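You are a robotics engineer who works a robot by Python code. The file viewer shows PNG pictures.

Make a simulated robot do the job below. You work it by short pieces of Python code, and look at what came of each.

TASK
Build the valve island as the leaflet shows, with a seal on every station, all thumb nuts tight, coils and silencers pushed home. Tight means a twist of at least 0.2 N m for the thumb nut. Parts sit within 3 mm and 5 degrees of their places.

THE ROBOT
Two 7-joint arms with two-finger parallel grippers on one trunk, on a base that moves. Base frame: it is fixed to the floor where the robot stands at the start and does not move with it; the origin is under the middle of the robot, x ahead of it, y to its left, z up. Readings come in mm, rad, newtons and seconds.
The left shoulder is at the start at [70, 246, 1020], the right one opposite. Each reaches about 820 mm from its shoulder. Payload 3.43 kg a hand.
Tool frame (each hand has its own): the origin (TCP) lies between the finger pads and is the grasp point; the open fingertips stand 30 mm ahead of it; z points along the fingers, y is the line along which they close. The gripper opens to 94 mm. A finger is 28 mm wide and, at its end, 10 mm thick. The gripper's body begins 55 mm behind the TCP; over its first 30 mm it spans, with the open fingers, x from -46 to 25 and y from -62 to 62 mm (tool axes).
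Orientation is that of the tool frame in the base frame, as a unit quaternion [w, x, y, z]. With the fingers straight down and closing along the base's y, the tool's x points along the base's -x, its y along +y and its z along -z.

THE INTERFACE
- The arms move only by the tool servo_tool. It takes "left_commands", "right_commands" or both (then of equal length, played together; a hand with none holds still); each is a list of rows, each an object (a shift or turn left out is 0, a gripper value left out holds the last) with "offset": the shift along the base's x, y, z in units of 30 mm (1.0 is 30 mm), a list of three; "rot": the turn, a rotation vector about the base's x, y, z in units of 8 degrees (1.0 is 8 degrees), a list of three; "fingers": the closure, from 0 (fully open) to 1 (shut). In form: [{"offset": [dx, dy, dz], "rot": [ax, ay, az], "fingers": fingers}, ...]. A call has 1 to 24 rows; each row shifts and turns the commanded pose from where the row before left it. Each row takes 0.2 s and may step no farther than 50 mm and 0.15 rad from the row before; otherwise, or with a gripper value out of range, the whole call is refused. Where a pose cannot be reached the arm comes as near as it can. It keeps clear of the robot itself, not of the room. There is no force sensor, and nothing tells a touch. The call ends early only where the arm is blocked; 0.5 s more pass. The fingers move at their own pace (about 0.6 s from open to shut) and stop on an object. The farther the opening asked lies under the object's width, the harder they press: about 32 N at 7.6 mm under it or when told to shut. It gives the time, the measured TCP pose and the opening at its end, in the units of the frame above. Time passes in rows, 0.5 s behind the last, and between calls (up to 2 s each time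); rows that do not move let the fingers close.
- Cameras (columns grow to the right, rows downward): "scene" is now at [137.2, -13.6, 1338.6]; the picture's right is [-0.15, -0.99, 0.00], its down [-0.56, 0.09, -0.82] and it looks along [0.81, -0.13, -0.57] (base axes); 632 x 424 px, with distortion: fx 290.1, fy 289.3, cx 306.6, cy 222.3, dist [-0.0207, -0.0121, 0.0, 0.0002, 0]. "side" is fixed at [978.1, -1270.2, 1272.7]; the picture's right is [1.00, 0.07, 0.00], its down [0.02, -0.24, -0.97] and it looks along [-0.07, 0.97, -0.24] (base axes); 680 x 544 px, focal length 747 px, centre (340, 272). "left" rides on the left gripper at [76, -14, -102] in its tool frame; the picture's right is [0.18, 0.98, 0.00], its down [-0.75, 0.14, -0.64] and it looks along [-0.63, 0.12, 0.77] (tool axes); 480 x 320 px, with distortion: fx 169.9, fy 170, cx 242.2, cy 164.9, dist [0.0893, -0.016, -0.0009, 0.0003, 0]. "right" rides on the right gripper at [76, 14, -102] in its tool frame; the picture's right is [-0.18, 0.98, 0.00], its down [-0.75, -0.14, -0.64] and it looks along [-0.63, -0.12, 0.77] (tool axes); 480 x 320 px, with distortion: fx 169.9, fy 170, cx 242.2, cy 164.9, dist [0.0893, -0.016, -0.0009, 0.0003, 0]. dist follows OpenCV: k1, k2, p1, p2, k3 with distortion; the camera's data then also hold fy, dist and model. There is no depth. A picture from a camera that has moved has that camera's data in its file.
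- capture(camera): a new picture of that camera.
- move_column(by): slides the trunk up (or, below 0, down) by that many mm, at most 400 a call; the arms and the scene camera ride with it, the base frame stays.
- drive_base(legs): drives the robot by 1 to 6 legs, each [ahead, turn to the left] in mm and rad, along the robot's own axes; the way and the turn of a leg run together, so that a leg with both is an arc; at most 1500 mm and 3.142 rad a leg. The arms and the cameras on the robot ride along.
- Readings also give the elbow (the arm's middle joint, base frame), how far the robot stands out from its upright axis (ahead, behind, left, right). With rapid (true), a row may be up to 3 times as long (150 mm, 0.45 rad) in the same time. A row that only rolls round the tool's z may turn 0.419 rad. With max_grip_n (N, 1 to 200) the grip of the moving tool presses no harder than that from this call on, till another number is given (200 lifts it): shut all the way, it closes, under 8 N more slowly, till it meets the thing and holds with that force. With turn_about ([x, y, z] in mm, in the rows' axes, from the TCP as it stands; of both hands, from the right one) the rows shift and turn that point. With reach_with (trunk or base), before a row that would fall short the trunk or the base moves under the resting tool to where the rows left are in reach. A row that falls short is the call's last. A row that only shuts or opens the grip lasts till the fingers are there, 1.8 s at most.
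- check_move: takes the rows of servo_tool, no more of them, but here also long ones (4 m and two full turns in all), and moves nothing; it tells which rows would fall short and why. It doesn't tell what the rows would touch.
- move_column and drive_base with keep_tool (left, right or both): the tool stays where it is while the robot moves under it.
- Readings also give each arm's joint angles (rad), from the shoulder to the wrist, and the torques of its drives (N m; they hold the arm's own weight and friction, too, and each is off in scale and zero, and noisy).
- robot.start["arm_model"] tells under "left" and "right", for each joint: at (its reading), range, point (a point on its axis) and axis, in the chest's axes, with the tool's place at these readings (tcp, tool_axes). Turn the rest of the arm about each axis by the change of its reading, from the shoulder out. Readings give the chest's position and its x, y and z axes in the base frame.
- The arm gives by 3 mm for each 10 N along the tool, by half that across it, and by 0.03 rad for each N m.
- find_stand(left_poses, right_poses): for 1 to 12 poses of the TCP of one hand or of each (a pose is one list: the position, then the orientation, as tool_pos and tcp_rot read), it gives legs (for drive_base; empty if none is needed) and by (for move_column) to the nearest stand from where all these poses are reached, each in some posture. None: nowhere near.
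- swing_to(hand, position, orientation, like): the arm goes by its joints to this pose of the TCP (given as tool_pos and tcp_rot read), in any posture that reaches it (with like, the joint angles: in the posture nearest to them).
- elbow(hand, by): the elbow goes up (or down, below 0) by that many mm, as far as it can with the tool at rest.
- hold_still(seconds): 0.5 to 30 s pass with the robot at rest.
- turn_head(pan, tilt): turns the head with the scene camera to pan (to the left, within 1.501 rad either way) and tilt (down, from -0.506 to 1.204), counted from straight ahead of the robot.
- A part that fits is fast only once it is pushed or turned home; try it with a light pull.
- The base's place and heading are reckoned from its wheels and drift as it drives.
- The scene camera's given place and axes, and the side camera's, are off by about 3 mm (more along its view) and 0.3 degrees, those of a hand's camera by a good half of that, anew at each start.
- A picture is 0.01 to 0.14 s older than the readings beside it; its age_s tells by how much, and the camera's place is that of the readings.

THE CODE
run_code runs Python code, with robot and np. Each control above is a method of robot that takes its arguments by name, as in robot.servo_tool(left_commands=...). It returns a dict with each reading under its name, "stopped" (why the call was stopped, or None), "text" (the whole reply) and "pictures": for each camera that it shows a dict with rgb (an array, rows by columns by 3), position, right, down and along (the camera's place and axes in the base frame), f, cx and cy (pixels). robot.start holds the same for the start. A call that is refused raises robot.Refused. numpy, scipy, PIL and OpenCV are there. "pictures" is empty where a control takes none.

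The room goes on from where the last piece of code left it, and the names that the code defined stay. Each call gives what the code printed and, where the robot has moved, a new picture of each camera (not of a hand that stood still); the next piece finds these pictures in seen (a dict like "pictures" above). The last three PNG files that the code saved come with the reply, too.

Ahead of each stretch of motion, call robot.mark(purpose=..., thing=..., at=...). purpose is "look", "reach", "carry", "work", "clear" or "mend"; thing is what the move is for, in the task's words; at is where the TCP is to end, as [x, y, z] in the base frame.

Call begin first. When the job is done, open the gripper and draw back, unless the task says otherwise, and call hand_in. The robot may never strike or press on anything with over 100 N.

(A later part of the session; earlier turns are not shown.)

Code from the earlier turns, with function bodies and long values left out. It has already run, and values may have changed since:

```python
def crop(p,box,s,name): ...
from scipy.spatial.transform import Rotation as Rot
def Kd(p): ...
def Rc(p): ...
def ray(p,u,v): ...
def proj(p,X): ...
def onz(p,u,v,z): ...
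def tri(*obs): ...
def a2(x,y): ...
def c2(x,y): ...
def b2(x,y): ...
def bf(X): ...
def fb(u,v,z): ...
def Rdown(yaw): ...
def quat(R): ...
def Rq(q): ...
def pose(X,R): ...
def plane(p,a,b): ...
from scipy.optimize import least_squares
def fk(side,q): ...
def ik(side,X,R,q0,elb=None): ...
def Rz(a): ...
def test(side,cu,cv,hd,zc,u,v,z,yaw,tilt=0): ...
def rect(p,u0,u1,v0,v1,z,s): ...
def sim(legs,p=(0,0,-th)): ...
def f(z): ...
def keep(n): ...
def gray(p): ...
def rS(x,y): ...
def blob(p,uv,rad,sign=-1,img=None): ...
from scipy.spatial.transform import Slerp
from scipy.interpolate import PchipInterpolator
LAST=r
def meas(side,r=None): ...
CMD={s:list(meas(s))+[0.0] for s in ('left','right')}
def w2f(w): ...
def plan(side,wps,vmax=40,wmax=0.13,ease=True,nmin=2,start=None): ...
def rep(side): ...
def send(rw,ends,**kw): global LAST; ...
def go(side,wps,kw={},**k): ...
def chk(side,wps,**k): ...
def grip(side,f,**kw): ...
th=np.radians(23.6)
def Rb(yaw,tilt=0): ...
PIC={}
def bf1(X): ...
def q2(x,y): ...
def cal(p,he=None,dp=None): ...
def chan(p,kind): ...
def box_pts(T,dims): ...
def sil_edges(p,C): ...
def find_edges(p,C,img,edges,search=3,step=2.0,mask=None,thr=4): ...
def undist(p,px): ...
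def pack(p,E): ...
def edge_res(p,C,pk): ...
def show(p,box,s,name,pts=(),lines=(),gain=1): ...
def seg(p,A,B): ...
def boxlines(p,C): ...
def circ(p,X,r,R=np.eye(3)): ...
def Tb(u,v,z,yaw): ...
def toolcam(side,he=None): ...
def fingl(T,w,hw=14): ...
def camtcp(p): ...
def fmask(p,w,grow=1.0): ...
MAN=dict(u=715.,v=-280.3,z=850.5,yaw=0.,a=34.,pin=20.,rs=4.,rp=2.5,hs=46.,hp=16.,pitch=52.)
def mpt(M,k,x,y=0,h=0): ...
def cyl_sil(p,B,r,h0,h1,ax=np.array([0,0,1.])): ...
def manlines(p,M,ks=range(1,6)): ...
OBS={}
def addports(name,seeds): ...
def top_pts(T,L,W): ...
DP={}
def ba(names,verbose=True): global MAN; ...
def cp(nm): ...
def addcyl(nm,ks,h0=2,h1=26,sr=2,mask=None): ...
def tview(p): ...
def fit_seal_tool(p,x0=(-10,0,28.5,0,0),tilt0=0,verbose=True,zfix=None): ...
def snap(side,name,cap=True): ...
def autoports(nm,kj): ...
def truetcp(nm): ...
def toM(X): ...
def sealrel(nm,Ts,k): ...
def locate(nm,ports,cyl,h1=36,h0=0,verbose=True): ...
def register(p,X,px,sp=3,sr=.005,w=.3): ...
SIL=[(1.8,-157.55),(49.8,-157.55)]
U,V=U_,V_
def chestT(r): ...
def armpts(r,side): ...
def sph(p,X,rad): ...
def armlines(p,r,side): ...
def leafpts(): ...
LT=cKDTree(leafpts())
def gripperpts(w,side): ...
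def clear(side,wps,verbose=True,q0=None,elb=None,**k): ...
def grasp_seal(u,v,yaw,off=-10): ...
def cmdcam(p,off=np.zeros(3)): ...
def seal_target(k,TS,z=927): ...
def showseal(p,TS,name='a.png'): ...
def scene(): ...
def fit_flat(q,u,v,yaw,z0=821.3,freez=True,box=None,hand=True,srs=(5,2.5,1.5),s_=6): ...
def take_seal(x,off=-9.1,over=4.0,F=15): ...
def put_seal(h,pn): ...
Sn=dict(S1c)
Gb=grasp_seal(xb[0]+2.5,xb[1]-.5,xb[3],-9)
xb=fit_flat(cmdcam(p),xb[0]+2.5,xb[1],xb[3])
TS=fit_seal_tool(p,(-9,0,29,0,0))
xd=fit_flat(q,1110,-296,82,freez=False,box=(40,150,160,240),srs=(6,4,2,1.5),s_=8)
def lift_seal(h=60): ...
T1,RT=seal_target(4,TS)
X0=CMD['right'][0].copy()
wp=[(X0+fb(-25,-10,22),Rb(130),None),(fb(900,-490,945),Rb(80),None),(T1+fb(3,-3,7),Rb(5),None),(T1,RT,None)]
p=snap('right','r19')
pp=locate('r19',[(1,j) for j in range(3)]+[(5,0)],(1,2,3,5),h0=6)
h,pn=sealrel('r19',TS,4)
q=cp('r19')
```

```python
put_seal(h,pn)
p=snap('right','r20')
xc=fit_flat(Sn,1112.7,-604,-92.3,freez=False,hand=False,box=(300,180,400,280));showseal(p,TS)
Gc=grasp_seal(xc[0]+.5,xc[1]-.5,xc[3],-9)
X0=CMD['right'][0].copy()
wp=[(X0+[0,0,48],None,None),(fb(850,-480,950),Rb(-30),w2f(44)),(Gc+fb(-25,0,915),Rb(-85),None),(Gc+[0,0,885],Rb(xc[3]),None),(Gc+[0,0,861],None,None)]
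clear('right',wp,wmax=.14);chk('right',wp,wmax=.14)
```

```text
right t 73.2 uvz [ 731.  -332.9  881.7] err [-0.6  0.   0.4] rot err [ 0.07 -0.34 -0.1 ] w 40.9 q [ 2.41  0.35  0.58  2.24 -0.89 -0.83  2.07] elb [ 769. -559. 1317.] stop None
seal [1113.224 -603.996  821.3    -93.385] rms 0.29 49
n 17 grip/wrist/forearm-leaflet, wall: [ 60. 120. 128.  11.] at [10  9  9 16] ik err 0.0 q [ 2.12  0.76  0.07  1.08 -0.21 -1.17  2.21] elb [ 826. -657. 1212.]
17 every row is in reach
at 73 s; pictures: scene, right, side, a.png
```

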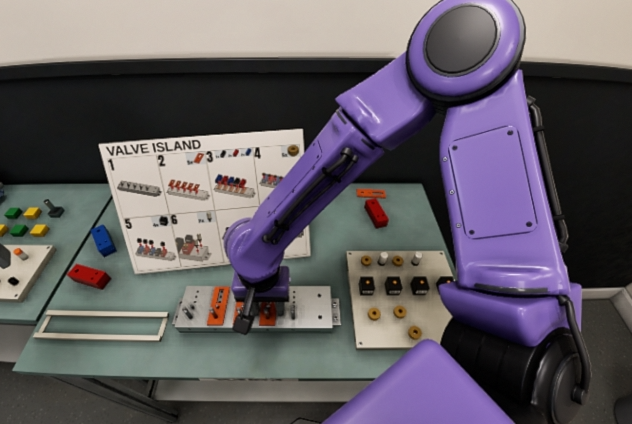

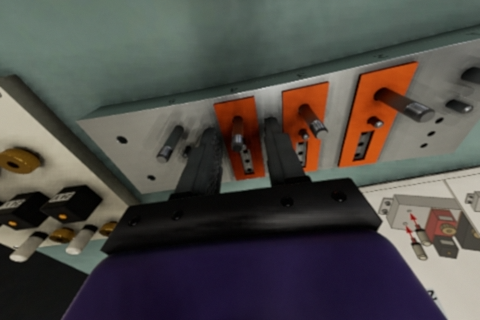

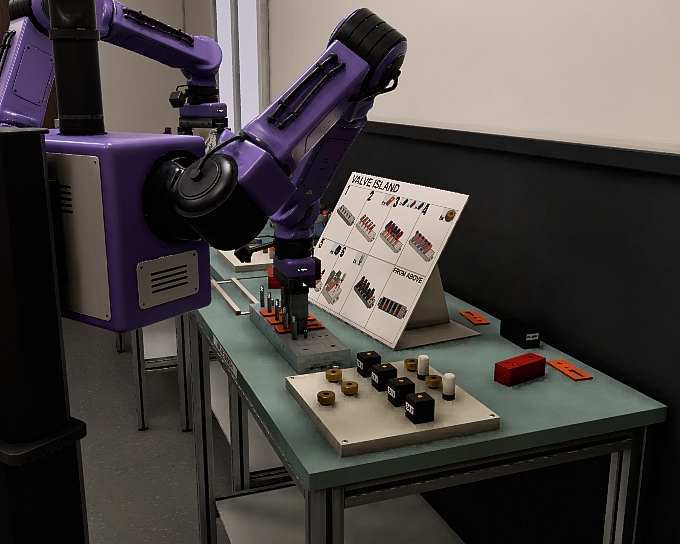

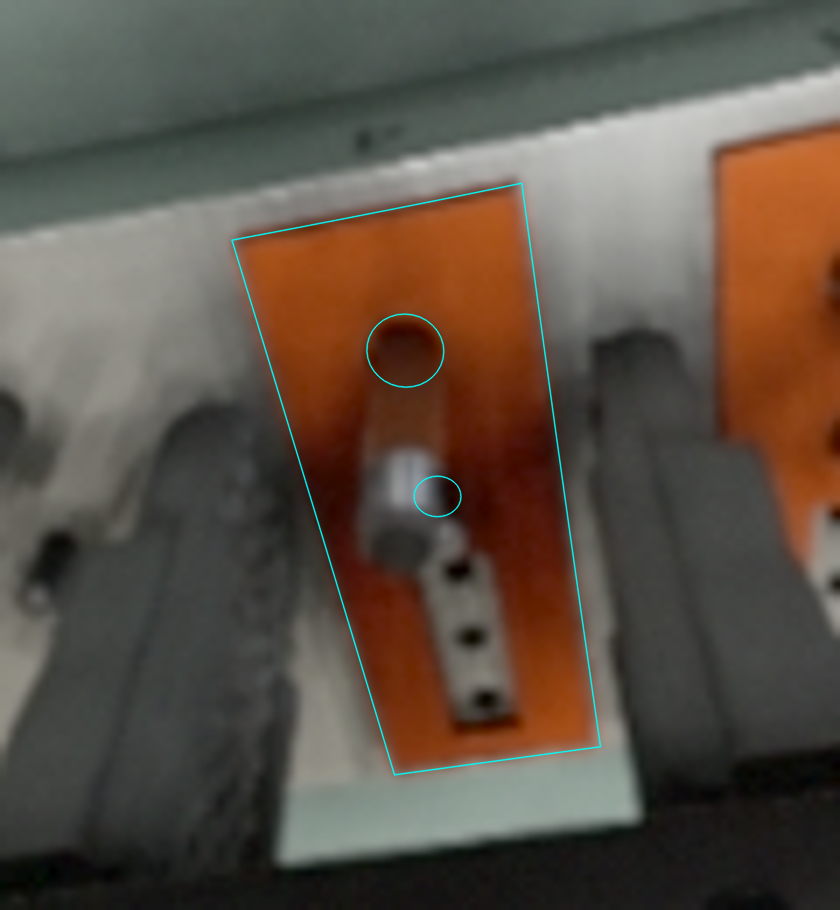

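```python
def plan(side,wps,vmax=40,wmax=0.13,ease=True,nmin=2,start=None):
    X0,Ra,f0=start or CMD[side]
    Xs=[np.array(X0,float)];Rs=[Ra];fs=[f0];T=[0]
    for w_ in wps:
        X,R,f=w_[:3];vm=w_[3] if len(w_)>3 else vmax
        X=Xs[-1] if X is None else np.array(X,float);R=Rs[-1] if R is None else R
        d=np.linalg.norm(X-Xs[-1]);a=np.linalg.norm(Rot.from_matrix(R@Rs[-1].T).as_rotvec())
        T.append(T[-1]+max(d/vm,a/wmax,1e-3));Xs.append(X);Rs.append(R);fs.append(fs[-1] if f is None else f)
    T=np.array(T);Xs=np.array(Xs)
    if len(T)>2:
        B=np.array([U,V,[0,0,1.]]);pc=PchipInterpolator(T,Xs@B.T);px=lambda t:pc(t)@B
    else: px=lambda t:Xs[0]+np.outer(t/T[-1],Xs[1]-Xs[0])
    sl=Slerp(T,Rot.from_matrix(np.array(Rs)))
    n=max(nmin,int(np.ceil(T[-1]+(1.5 if ease else 0))))
    while True:
        w=np.ones(n)
        if ease and n>=4: w[0]=.5;w[-1]=.3;w[-2]=.7
        t=np.clip(np.cumsum(w)/w.sum()*T[-1],0,T[-1])
        PX=np.vstack([Xs[0],px(t)]);PR=np.concatenate([[Ra],sl(t).as_matrix()]);PF=np.interp(t,T,fs)
        dX=np.diff(PX,axis=0);dR=np.array([Rot.from_matrix(PR[i+1]@PR[i].T).as_rotvec() for i in range(n)])
        if np.linalg.norm(dX,axis=1).max()<49 and np.linalg.norm(dR,axis=1).max()<max(.148,wmax*1.03): break
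        n+=1
    rows=[dict(offset=(dX[i]/30).tolist(),rot=(dR[i]/np.radians(8)).tolist(),fingers=float(PF[i])) for i in range(n)]
    return rows,[Xs[-1],Rs[-1],fs[-1]]
wp=[(X0+[0,0,48],None,None),(fb(850,-480,950),Rb(-35),w2f(44)),(Gc+fb(-30,0,915),Rb(xc[3]),None),(Gc+[0,0,890],None,None,12),(Gc+[0,0,861],None,None,15)]
clear('right',wp,wmax=.14)
robot.mark(purpose='reach',thing='seal',at=(Gc+[0,0,850]).tolist())
go('right',wp,wmax=.14);print(LAST['right_joint torques'])
p=snap('right','r21');xc=fit_flat(cmdcam(p),xc[0],xc[1],xc[3])
show(p,(0,0,480,320),3,'b.png',gain=2)
```

```text
n 22 grip/wrist/forearm-leaflet, wall: [ 53. 116. 124.  11.] at [11 10 10 21] ik err 0.0 q [ 2.12  0.78  0.1   1.08 -0.25 -1.18  2.23] elb [ 826. -661. 1210.]
right t 78.0 uvz [1114.3 -596.3  862.4] err [ 0.  -0.8  1.4] rot err [-0.35  0.1   0.05] w 43.5 q [ 2.11  0.8   0.14  1.07 -0.28 -1.2   2.25] elb [ 826. -662. 1209.] stop None
[13.86, -6.23, 3.61, -5.7, 0.01, -0.03, -0.06]
seal [1112.805 -602.206  819.751  -93.843] rms 0.11 99
at 78 s; pictures: scene, right, side, a.png, b.png
```

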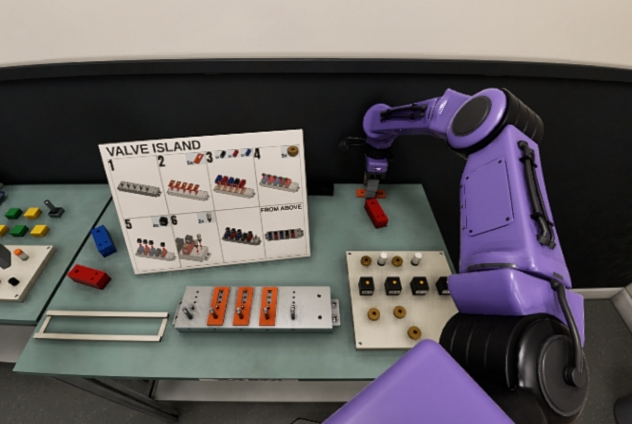

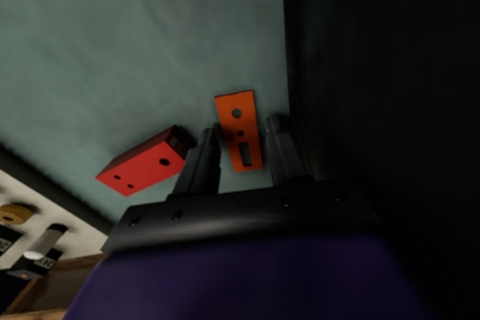

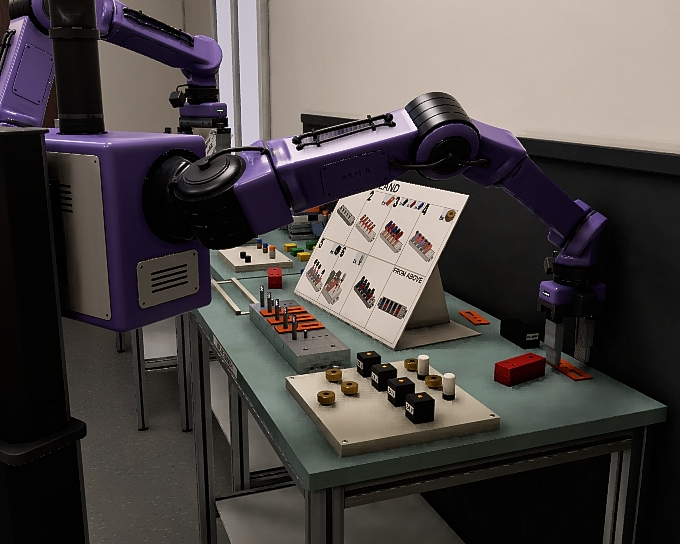

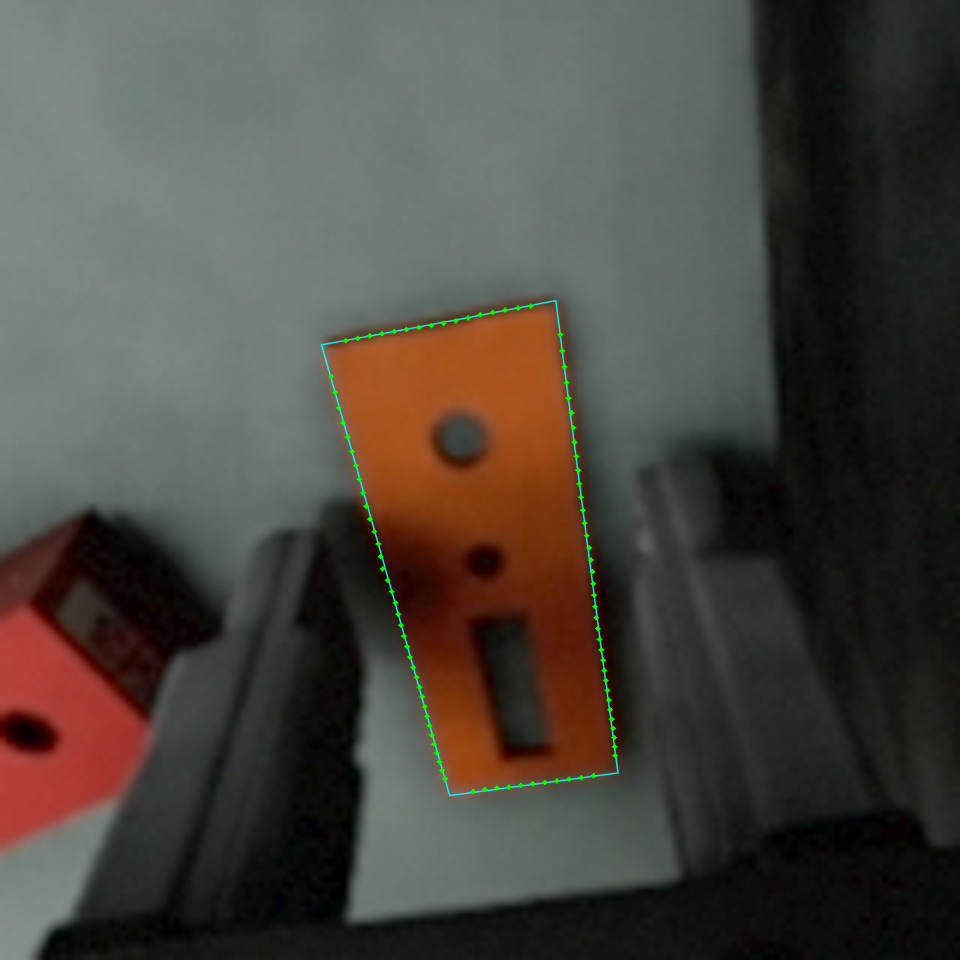

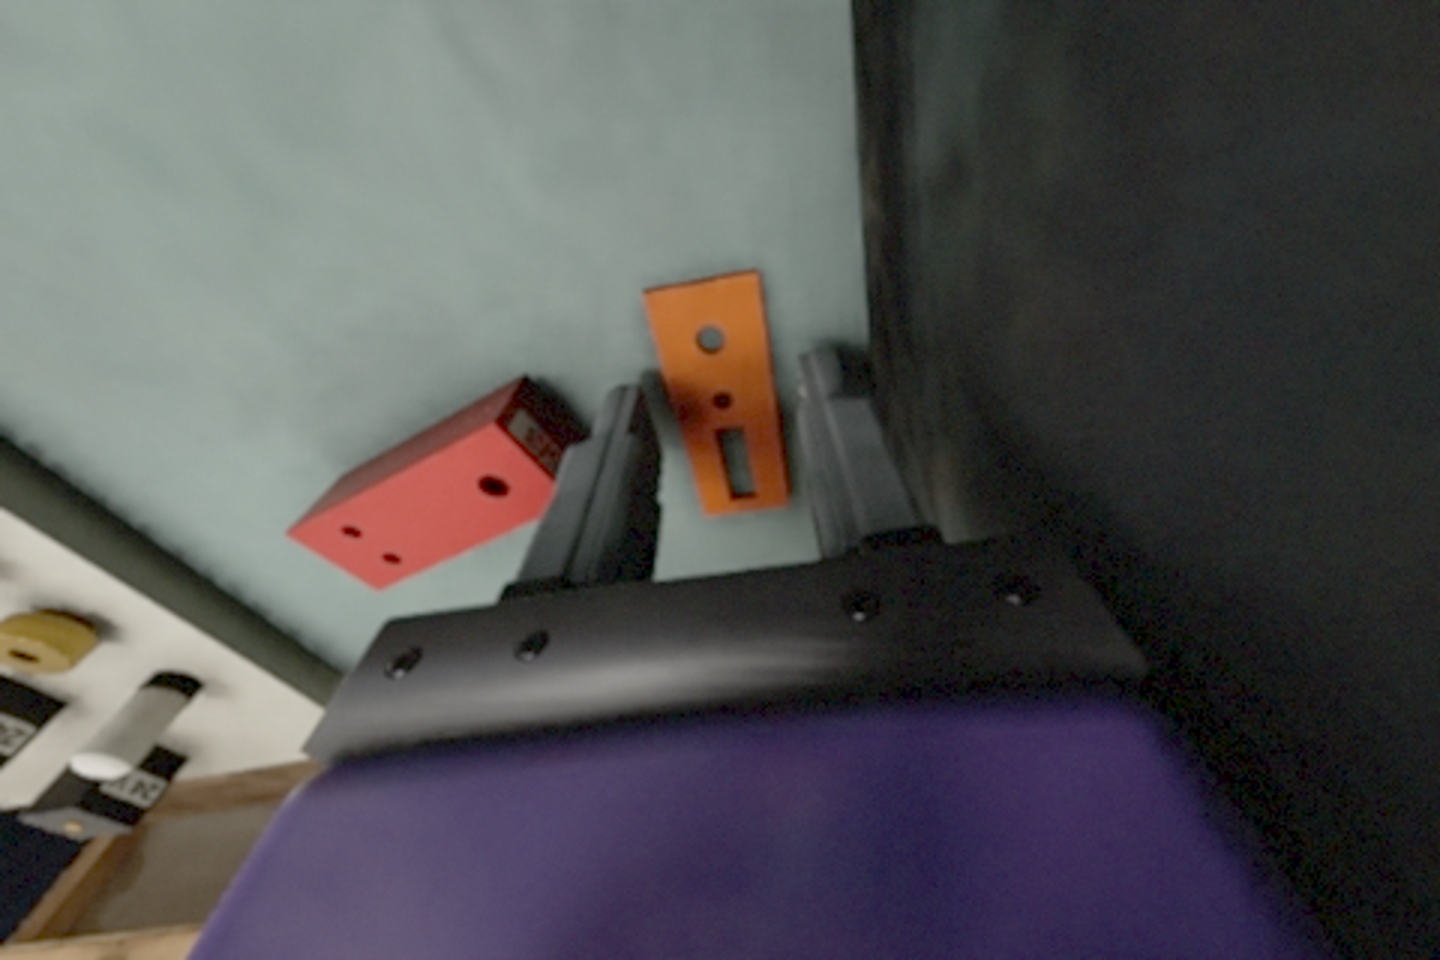

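```python
take_seal(xc,over=2.3,F=9)
p=snap('right','r22');TS=fit_seal_tool(p,(-9,0,29,0,0))
```

```text
right t 80.3 uvz [1113.  -594.4  850.6] err [-0.4 -1.3  4.3] rot err [ 0.12 -0.23  0.03] w 32.0 q [ 2.08  0.79  0.15  1.07 -0.28 -1.16  2.25] elb [ 828. -660. 1202.] stop None
[12.34, -5.43, 3.35, -4.21, 0.15, 0.02, 0.01]
seal in tool [-9.136  0.24  28.13   0.03   0.126] rms 0.52 holes res [-0.175 -0.564  1.896 -0.257]
at 80 s; pictures: scene, right, side, a.png
```

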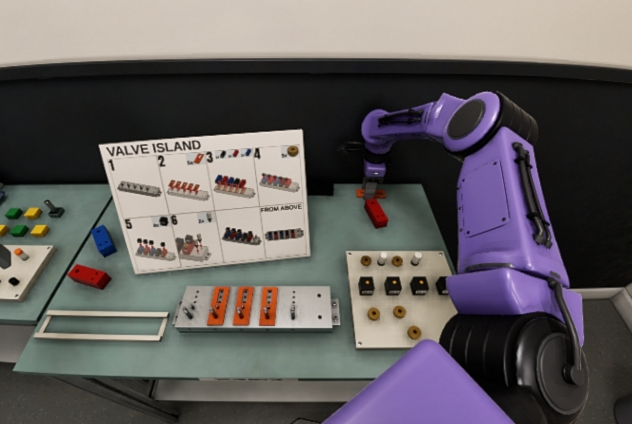

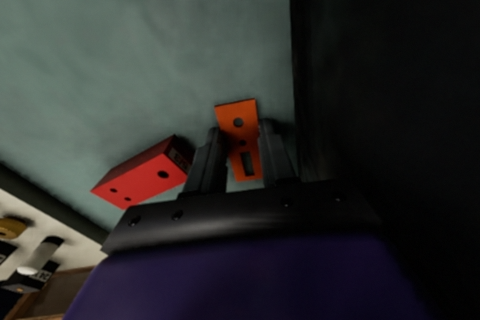

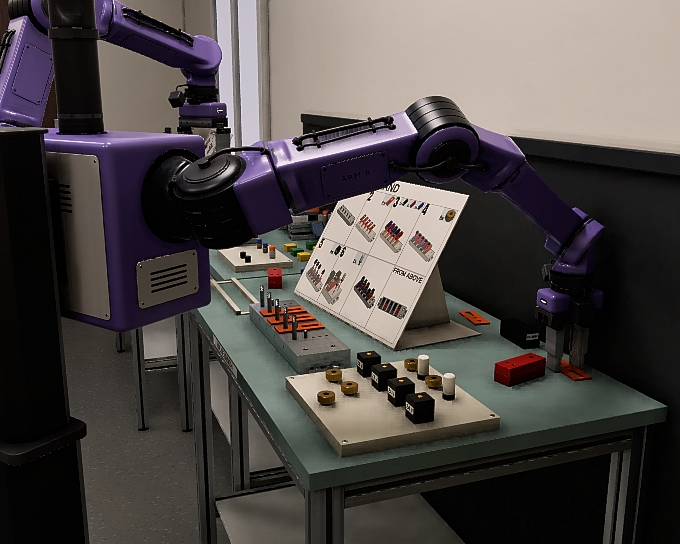

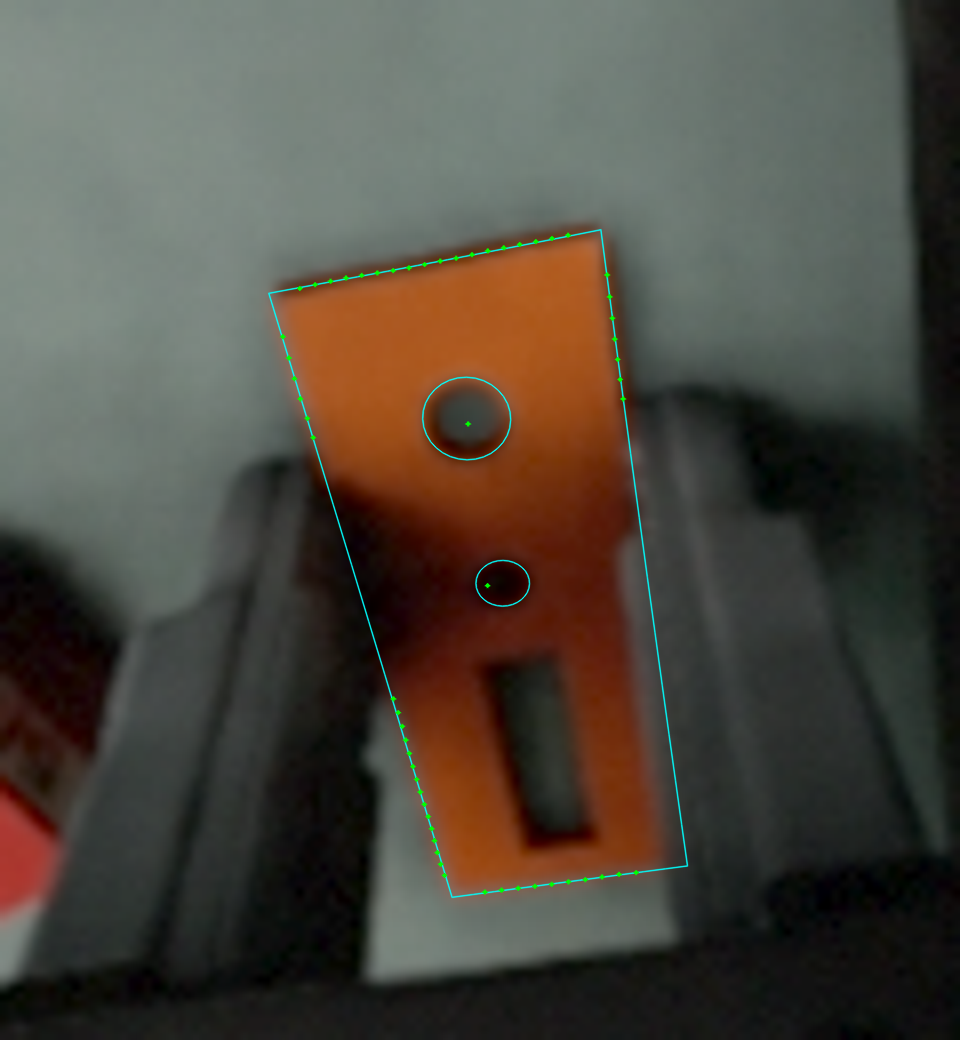

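```python
TS=(np.array([-9.5,0.22,28.9]),np.diag([-1.,1,-1]))
T1,RT=seal_target(5,TS)
X0=CMD['right'][0].copy()
wp=[(X0+[0,0,12],None,None,5),(X0+fb(-4,0,50),None,None,13),(X0+fb(-50,8,92),Rb(-85),None,24),(fb(880,-480,948),Rb(-40),None),(T1+fb(3,-3,7),Rb(-4),None),(T1,RT,None)]
clear('right',wp,wmax=.125,vmax=32)
robot.mark(purpose='carry',thing='seal',at=(T1-[0,0,46]).tolist())
go('right',wp,wmax=.125,vmax=32)
p=snap('right','r23');pp=locate('r23',[(k,j) for k in (3,4) for j in range(3)],(2,3,4),h0=6);h,pn=sealrel('r23',TS,5)
q=cp('r23');show(q,(120,0,480,220),4,'b.png',pp,lines=manlines(q,MAN)+[circ(q,mpt(MAN,3,*s_),4) for s_ in SIL],gain=1.4)
showseal(p,TS)
```

```text
n 23 grip/wrist/forearm-leaflet, wall: [ 45. 104. 112.  12.] at [11 12 12  0] ik err 0.0 q [ 2.63  0.56  0.5   2.41 -0.83 -0.95  2.01] elb [ 753. -638. 1337.]
right t 85.5 uvz [ 730.1 -384.9  927.5] err [-0.6  0.   0.5] rot err [ 0.14 -0.09  0.14] w 32.0 q [ 2.62  0.58  0.52  2.41 -0.84 -0.98  2.03] elb [ 754. -642. 1332.] stop None
r23 dp [-0.995  0.344  0.33 ] [ 0.013 -0.094  0.047] rms 1.62 true-cmd [ 0.6 -0.5 -0.2]
hole [ 0.404 -0.668 48.999] pin [ 0.404 -0.64  49.028] yaw 0.08 tilt [0.08 0.09]
at 86 s; pictures: scene, right, side, b.png, a.png
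```

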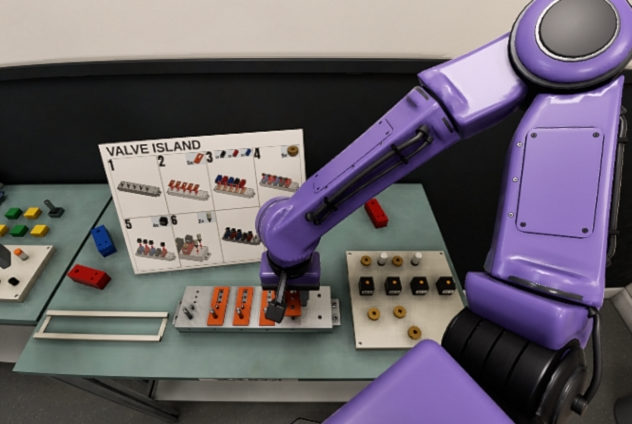

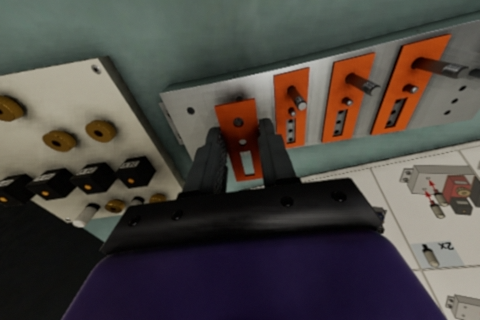

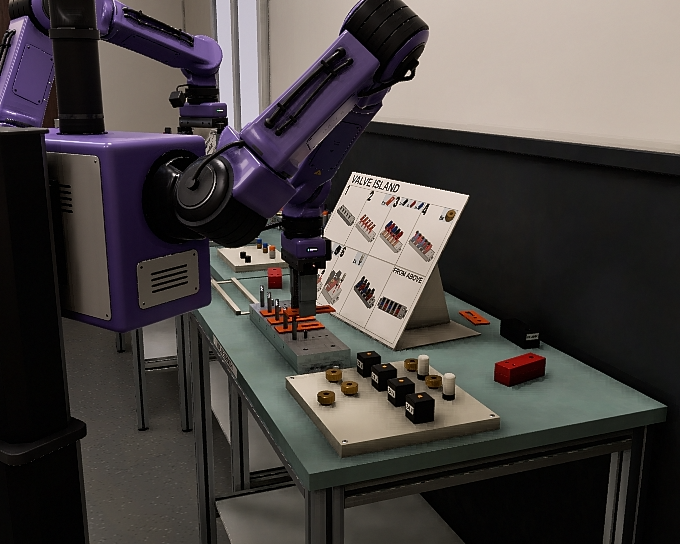

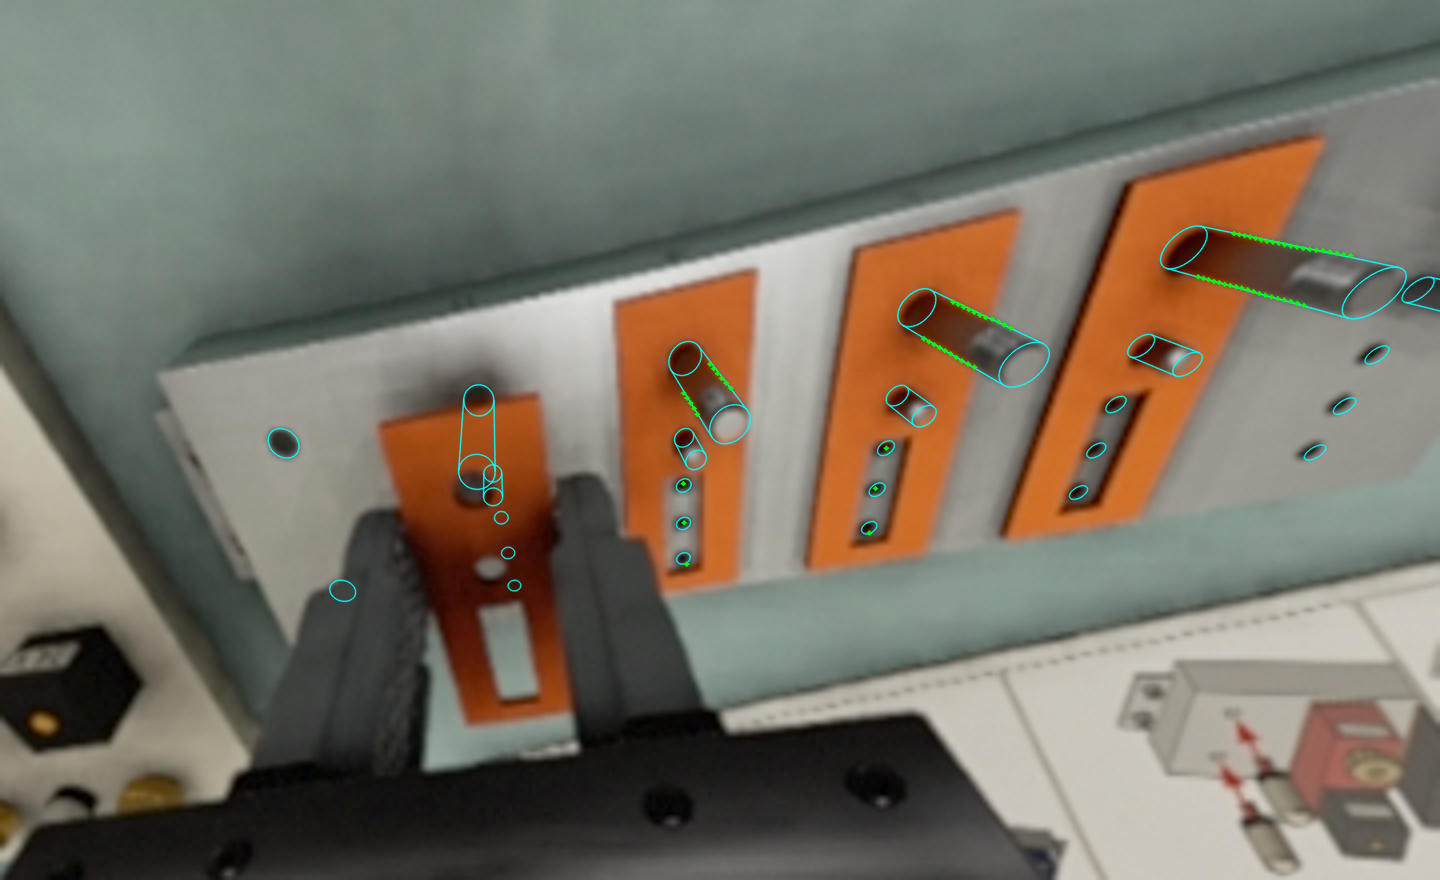

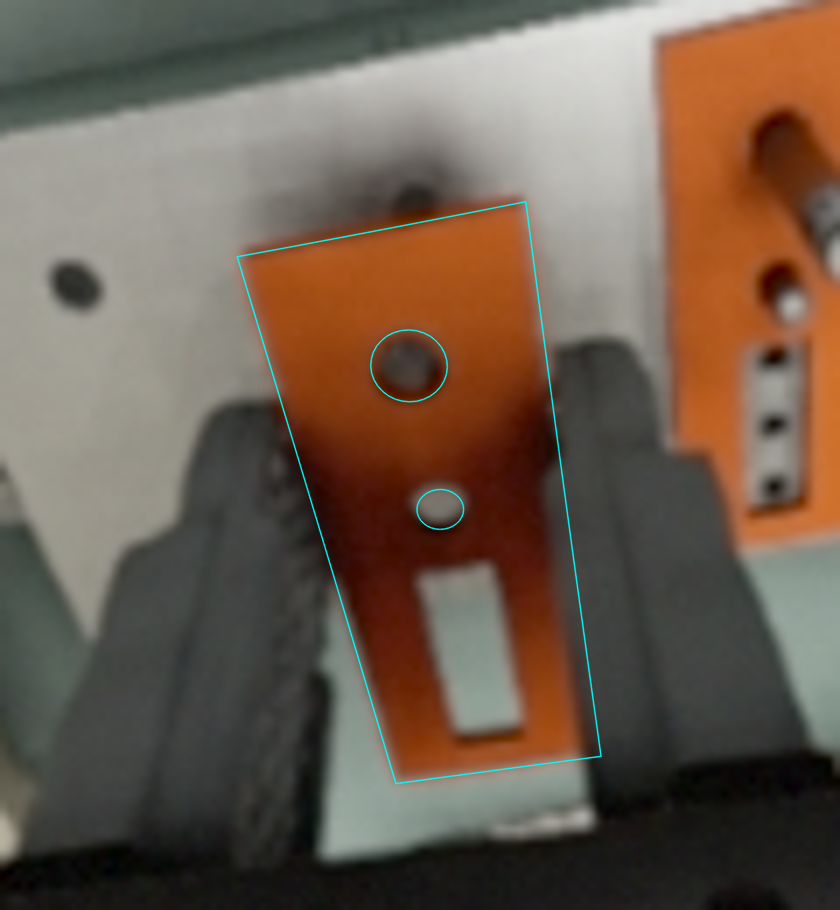

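```python
def locate(nm,lms,cyl,h1=36,h0=6,verbose=True,edges=()):
    """lms: list of (k,x,y,radius) dark holes on the manifold's top"""
    p=PIC[nm];DP[nm]=np.zeros(6)
    for it in range(3):
        q=cp(nm);LX=[];LP=[]
        for k,x,y,rr in lms:
            X=mpt(MAN,k,x,y);c=circ(q,X,rr);b=blob(q,proj(q,X)[0],max(2.5,np.ptp(c,axis=0).max()/2+1.8))
            if b is not None and b[1]<-15: LX.append(X);LP.append(b[0])
        OBS[nm]=dict(ports=[],cyl=[])
        pts=addcyl(nm,cyl,h0=h0,h1=h1,sr=3 if it==0 else 1.5,mask=fmask(p,p['w']));o=OBS[nm]
        def f(d):
            q=cal(p,dp=d);res=[d[:3]/.8,d[3:]/.0012]
            if LX: res.append((proj(q,LX)-np.array(LP)).ravel()/.15)
            for k,pk in o['cyl']: res.append(edge_res(q,cyl_sil(q,mpt(MAN,k,0),MAN['rs'],0,40),pk)/.5)
            return np.concatenate(res)
        s=least_squares(f,DP[nm],loss='soft_l1',f_scale=1.5,x_scale='jac');DP[nm]=s.x
    if verbose: print(nm,'dp',s.x[:3],np.degrees(s.x[3:]),'rms',np.std(s.fun).round(2),'true-cmd',bf1(truetcp(nm)[0]-p['cmd'][0]))
    return pts+LP
def PO(k): return [(k,MAN['a']+12*j,0,2) for j in range(3)]
SA=(3,*SIL[0],3.3);SB=(3,*SIL[1],3.3)
locate('r23',PO(1)+[SA],(2,3,4));h,pn=sealrel('r23',TS,5)
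assert np.abs(h[:2]).max()<1.5
put_seal(h,pn)
p=snap('right','r24');showseal(p,TS)
```

```text
r23 dp [-1.098  0.782 -0.19 ] [ 0.018 -0.008  0.15 ] rms 0.43 true-cmd [ 0.6 -0.4  0.4]
hole [ 0.424 -0.497 49.665] pin [ 0.424 -0.477 49.701] yaw 0.06 tilt [0.1  0.23]
right t 88.2 uvz [ 730.5 -385.1  883.3] err [ 0.2 -0.6  2.8] rot err [ 0.02 -0.11  0.14] w 41.1 q [ 2.49  0.5   0.48  2.39 -1.03 -0.82  2.09] elb [ 772. -607. 1321.] stop None
at 88 s; pictures: scene, right, side, a.png
```

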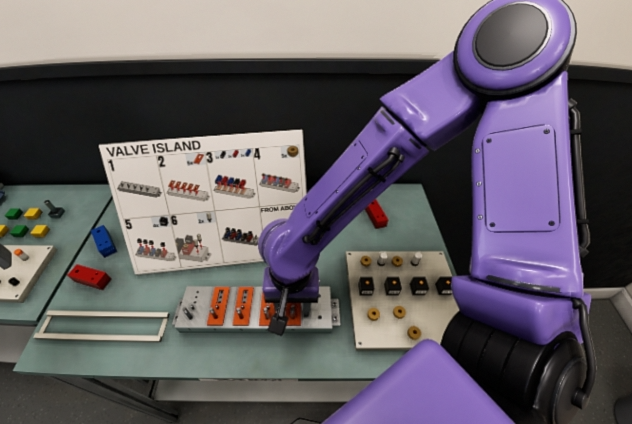

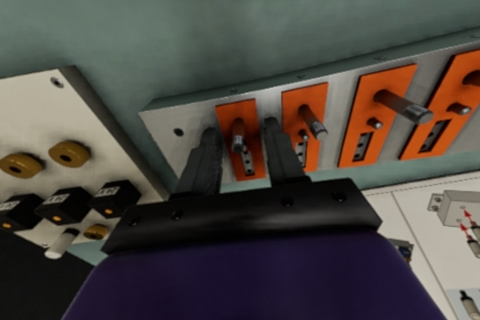

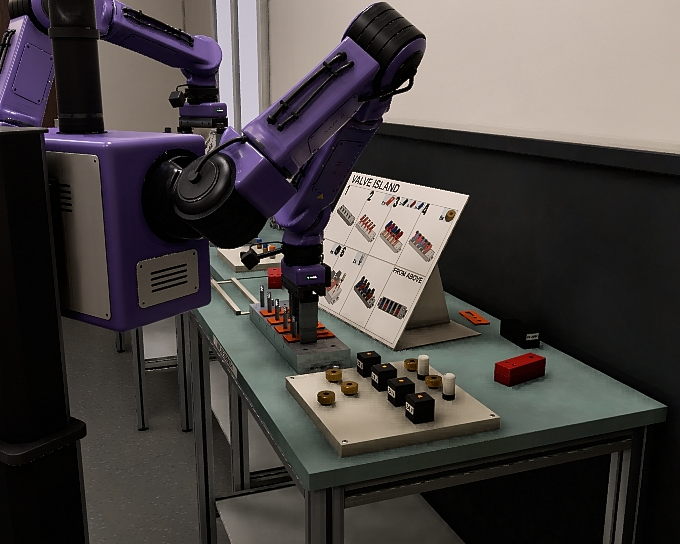

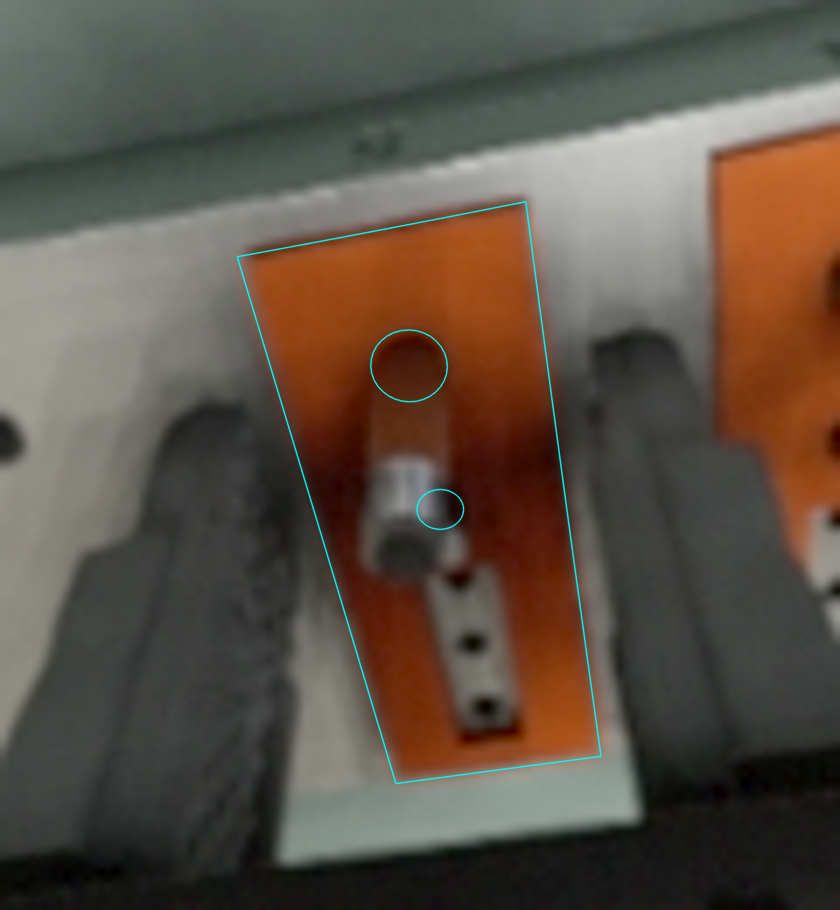

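```python
def corner_pose(xd,off,tilt,yaw=None,zt=None):
    """finger's low corner (tool x=+14,z=31.5) on the bench at seal x=off"""
    R=Rb(xd[3] if yaw is None else yaw,-tilt)
    P_=grasp_seal(xd[0],xd[1],xd[3],off)+[0,0,ZB if zt is None else zt]
    return P_-R@np.array([14,0,31.5]),R
ZB=818.0
X,R=corner_pose(xd,-25,25);print(bf1(X),bf1(X-190*R[:,2]),R[:,0]@[0,0,1])
C0,RC0=chestT(LAST);print(bf1(C0),np.degrees(np.arctan2(RC0[1,0],RC0[0,0])-th))
def evalcfg(X,R,dh=0,dz=0,du=0,dv=0,q0=np.array([2.,1.,.7,1.,-.5,-1.2,-.6]),elbs=(1000,1050,1100,1150,1200)):
    C=C0+fb(du,dv,dz);Rc_=Rz(np.radians(dh))@RC0;out=[]
    for e in elbs:
        q,er=ik('right',Rc_.T@(X-C),Rc_.T@R,q0,e-C[2]);pts=fk('right',q)[2]@Rc_.T+C
        if er>1: continue
        fa=np.linspace(pts[4],pts[5],25)
        out.append((round(min(LT.query(fa)[0].min()-42,LT.query(pts[5])[0]-50)),int(pts[3][2]),q.round(2)))
    return max(out,key=lambda o:o[0]) if out else None
for dh in (0,15,30):
  for dz in (0,-80):
    print('dh',dh,'dz',dz,[(t,(lambda o:o and o[:2])(evalcfg(*corner_pose(xd,-28,t),dh,dz))) for t in (10,15,20,25,30,35)])
```

```text
[1111.7 -328.5  852.5] [1101.  -408.1 1024.7] -0.42261826174069944
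[ 355.1 -440.2 1128.7] 34.29441016311909
dh 0 dz 0 [(10, (-26, 1050)), (15, (-7, 1050)), (20, (8, 1050)), (25, (22, 1050)), (30, (36, 1050)), (35, (49, 1050))]
dh 0 dz -80 [(10, (-17, 1000)), (15, (0, 1000)), (20, (14, 1000)), (25, (27, 1000)), (30, (39, 1000)), (35, (49, 1000))]
dh 15 dz 0 [(10, (-5, 1050)), (15, (6, 1050)), (20, (17, 1050)), (25, (28, 1032)), (30, (39, 1050)), (35, (49, 1050))]
dh 15 dz -80 [(10, (3, 1000)), (15, (12, 1000)), (20, (22, 1000)), (25, (32, 1000)), (30, (42, 1000)), (35, (49, 1000))]
dh 30 dz 0 [(10, (-7, 1099)), (15, (5, 1049)), (20, (15, 999)), (25, (26, 999)), (30, (38, 1049)), (35, (49, 999))]
dh 30 dz -80 [(10, (3, 999)), (15, (11, 999)), (20, (20, 999)), (25, (30, 999)), (30, (41, 999)), (35, (49, 999))]
at 88 s; pictures: none, as the robot has not moved
```

```python
X0=CMD['right'][0].copy()
for tilt,off in ((28,-26),(30,-24),(33,-22),(35,-20)):
    Xd,Rd=corner_pose(xd,off,tilt)
    wp=[(X0+[0,0,48],None,None),(fb(880,-540,945),Rb(35,-tilt*.4),w2f(44)),(fb(1060,-530,915),Rb(75,-tilt),None),(fb(1108,-440,Xd[2]+48),Rd,None,25),(Xd+fb(0,-8,42),None,None,22),(Xd+[0,0,12],None,None,15)]
    print(tilt,off);q_=clear('right',wp,wmax=.14)
    clear('right',wp,wmax=.14,elb=1080)
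```

```text
28 -26
n 27 grip/wrist/forearm-leaflet, wall: [41. 23. 16. 14.] at [26 23 24 23] ik err 1.0 q [ 1.76  0.64  0.76  0.92 -0.27 -0.97 -0.75] elb [ 841. -597. 1154.]
n 27 grip/wrist/forearm-leaflet, wall: [ 41. 119. 127.  14.] at [26 26 26 23] ik err 178.8 q [ 2.96  1.85 -0.01  1.92 -1.52 -0.73 -0.34] elb [ 720. -826. 1045.]
30 -24
n 27 grip/wrist/forearm-leaflet, wall: [41. 25. 20. 14.] at [26 23 24 23] ik err 1.9 q [ 1.76  0.66  0.77  0.93 -0.25 -0.94 -0.79] elb [ 842. -601. 1153.]
n 27 grip/wrist/forearm-leaflet, wall: [ 41. 119. 127.  14.] at [26 26 26 23] ik err 176.8 q [ 2.96  1.86 -0.01  1.91 -1.51 -0.72 -0.36] elb [ 719. -825. 1041.]
33 -22
n 28 grip/wrist/forearm-leaflet, wall: [41. 29. 27. 15.] at [27 24 25 24] ik err 3.2 q [ 1.76  0.68  0.75  0.95 -0.2  -0.9  -0.87] elb [ 842. -607. 1153.]
n 28 grip/wrist/forearm-leaflet, wall: [ 41. 119. 127.  15.] at [27 27 27 24] ik err 173.2 q [ 2.96  1.88 -0.01  1.9  -1.5  -0.69 -0.4 ] elb [ 718. -825. 1036.]
35 -20
n 28 grip/wrist/forearm-leaflet, wall: [41. 33. 31. 15.] at [27 24 25 27] ik err 4.2 q [ 1.76  0.69  0.76  0.96 -0.17 -0.87 -0.91] elb [ 842. -611. 1151.]
n 28 grip/wrist/forearm-leaflet, wall: [ 41. 119. 127.  15.] at [27 27 27 27] ik err 171.4 q [ 2.96  1.89 -0.01  1.9  -1.49 -0.68 -0.42] elb [ 716. -824. 1032.]
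at 88 s; pictures: none, as the robot has not moved
```

```python
tilt,off=32,-24
Xd,Rd=corner_pose(xd,off,tilt)
wp=[(X0+[0,0,48],None,None),(fb(890,-500,945),Rb(30,-8),w2f(44)),(fb(1060,-520,915),Rb(72,-28),None),(fb(1106,-450,Xd[2]+48),Rd,None,25)]
clear('right',wp,wmax=.14)
rows,e=plan('right',wp,wmax=.14);t=robot.check_move(right_commands=rows)['text'];print(t)
assert 'every row' in t
robot.mark(purpose='reach',thing='seal',at=Xd.tolist())
go('right',wp,wmax=.14)
p=snap('right','r25')
wp=[(Xd+fb(0,-8,42),None,None,22),(Xd+[0,0,12],None,None,15)]
clear('right',wp)
show(p,(0,0,480,260),3,'b.png',gain=2)
```

```text
n 18 grip/wrist/forearm-leaflet, wall: [ 55. 108. 116.  20.] at [ 7 17 17 17] ik err 0.0 q [ 1.97  1.03  0.72  1.21 -0.37 -1.01 -0.84] elb [ 819. -709. 1174.]
every row is in reach
right t 92.6 uvz [1106.3 -452.4  901.2] err [ 0.3 -2.4  1.1] rot err [ 0.12 -0.12  0.15] w 44.5 q [ 1.99  1.04  0.71  1.22 -0.38 -1.02 -0.83] elb [ 821. -713. 1174.] stop None
n 9 grip/wrist/forearm-leaflet, wall: [41. 28. 26. 15.] at [8 5 6 7] ik err 0.0 q [ 1.75  0.7   0.81  0.97 -0.28 -0.92 -0.81] elb [ 843. -612. 1149.]
at 93 s; pictures: scene, right, side, b.png
```

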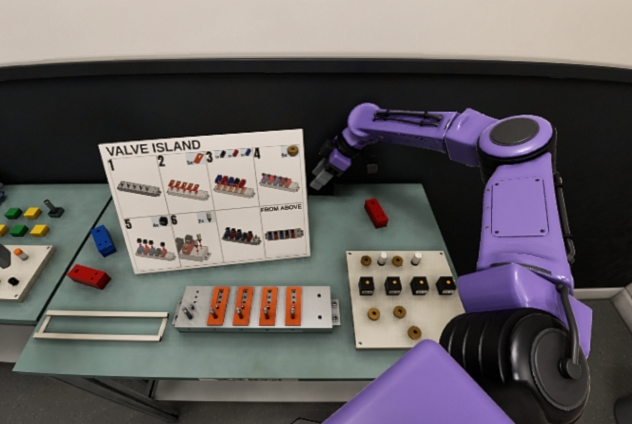

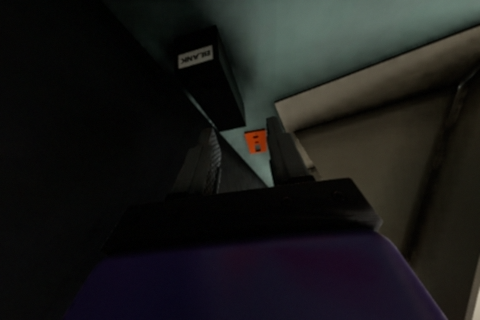

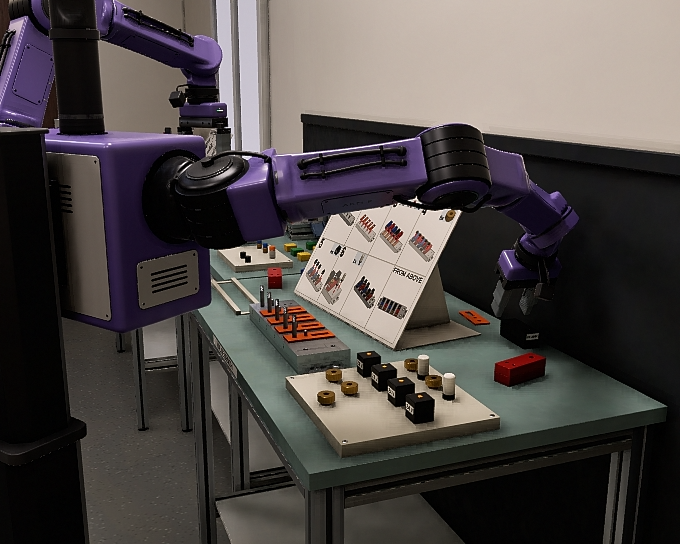

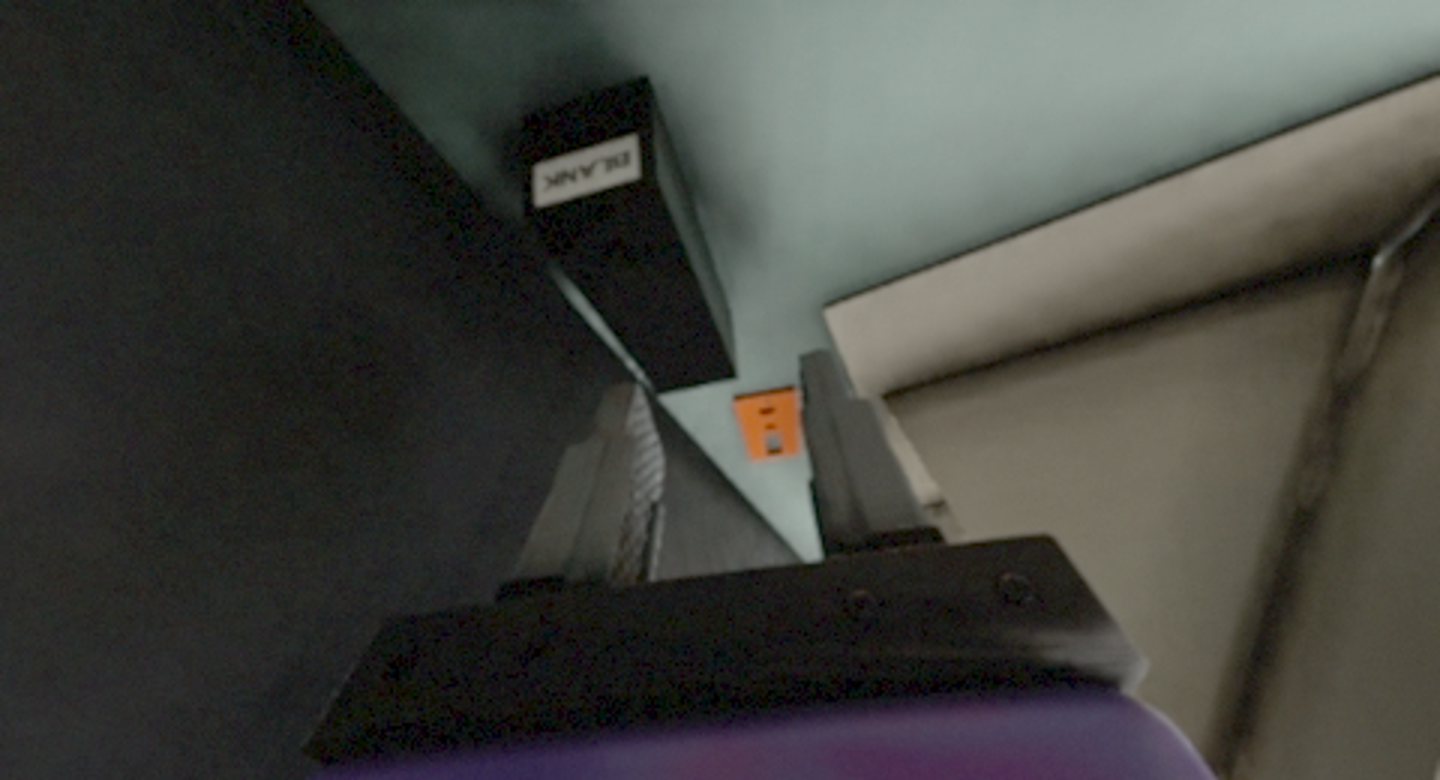

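```python
go('right',wp);print(LAST['right_joint torques'])
p=snap('right','r26');xd2=fit_flat(cmdcam(p),xd[0],xd[1],xd[3],z0=820.6,freez=False,box=(180,70,300,190),s_=9)
fit_flat(cmdcam(p),xd2[0],xd2[1],xd2[3],z0=820.6,freez=True,box=(180,70,300,190),s_=9)
print(bf1(cal(p)['position']-cmdcam(p)['position']))
```

```text
right t 94.9 uvz [1111.5 -331.   865.6] err [0.2 0.8 1.5] rot err [ 0.1  -0.1   0.07] w 44.5 q [ 1.76  0.7   0.79  0.97 -0.26 -0.92 -0.82] elb [ 844. -612. 1153.] stop None
[16.73, -1.65, 5.76, -3.6, 0.25, 0.25, -0.05]
seal [1115.136 -303.157  820.597   82.477] rms 0.16 68
seal [1115.387 -302.256  819.866   82.513] rms 0.15 67
[-0.8 -0.1  1.4]
at 95 s; pictures: scene, right, side, a.png
```

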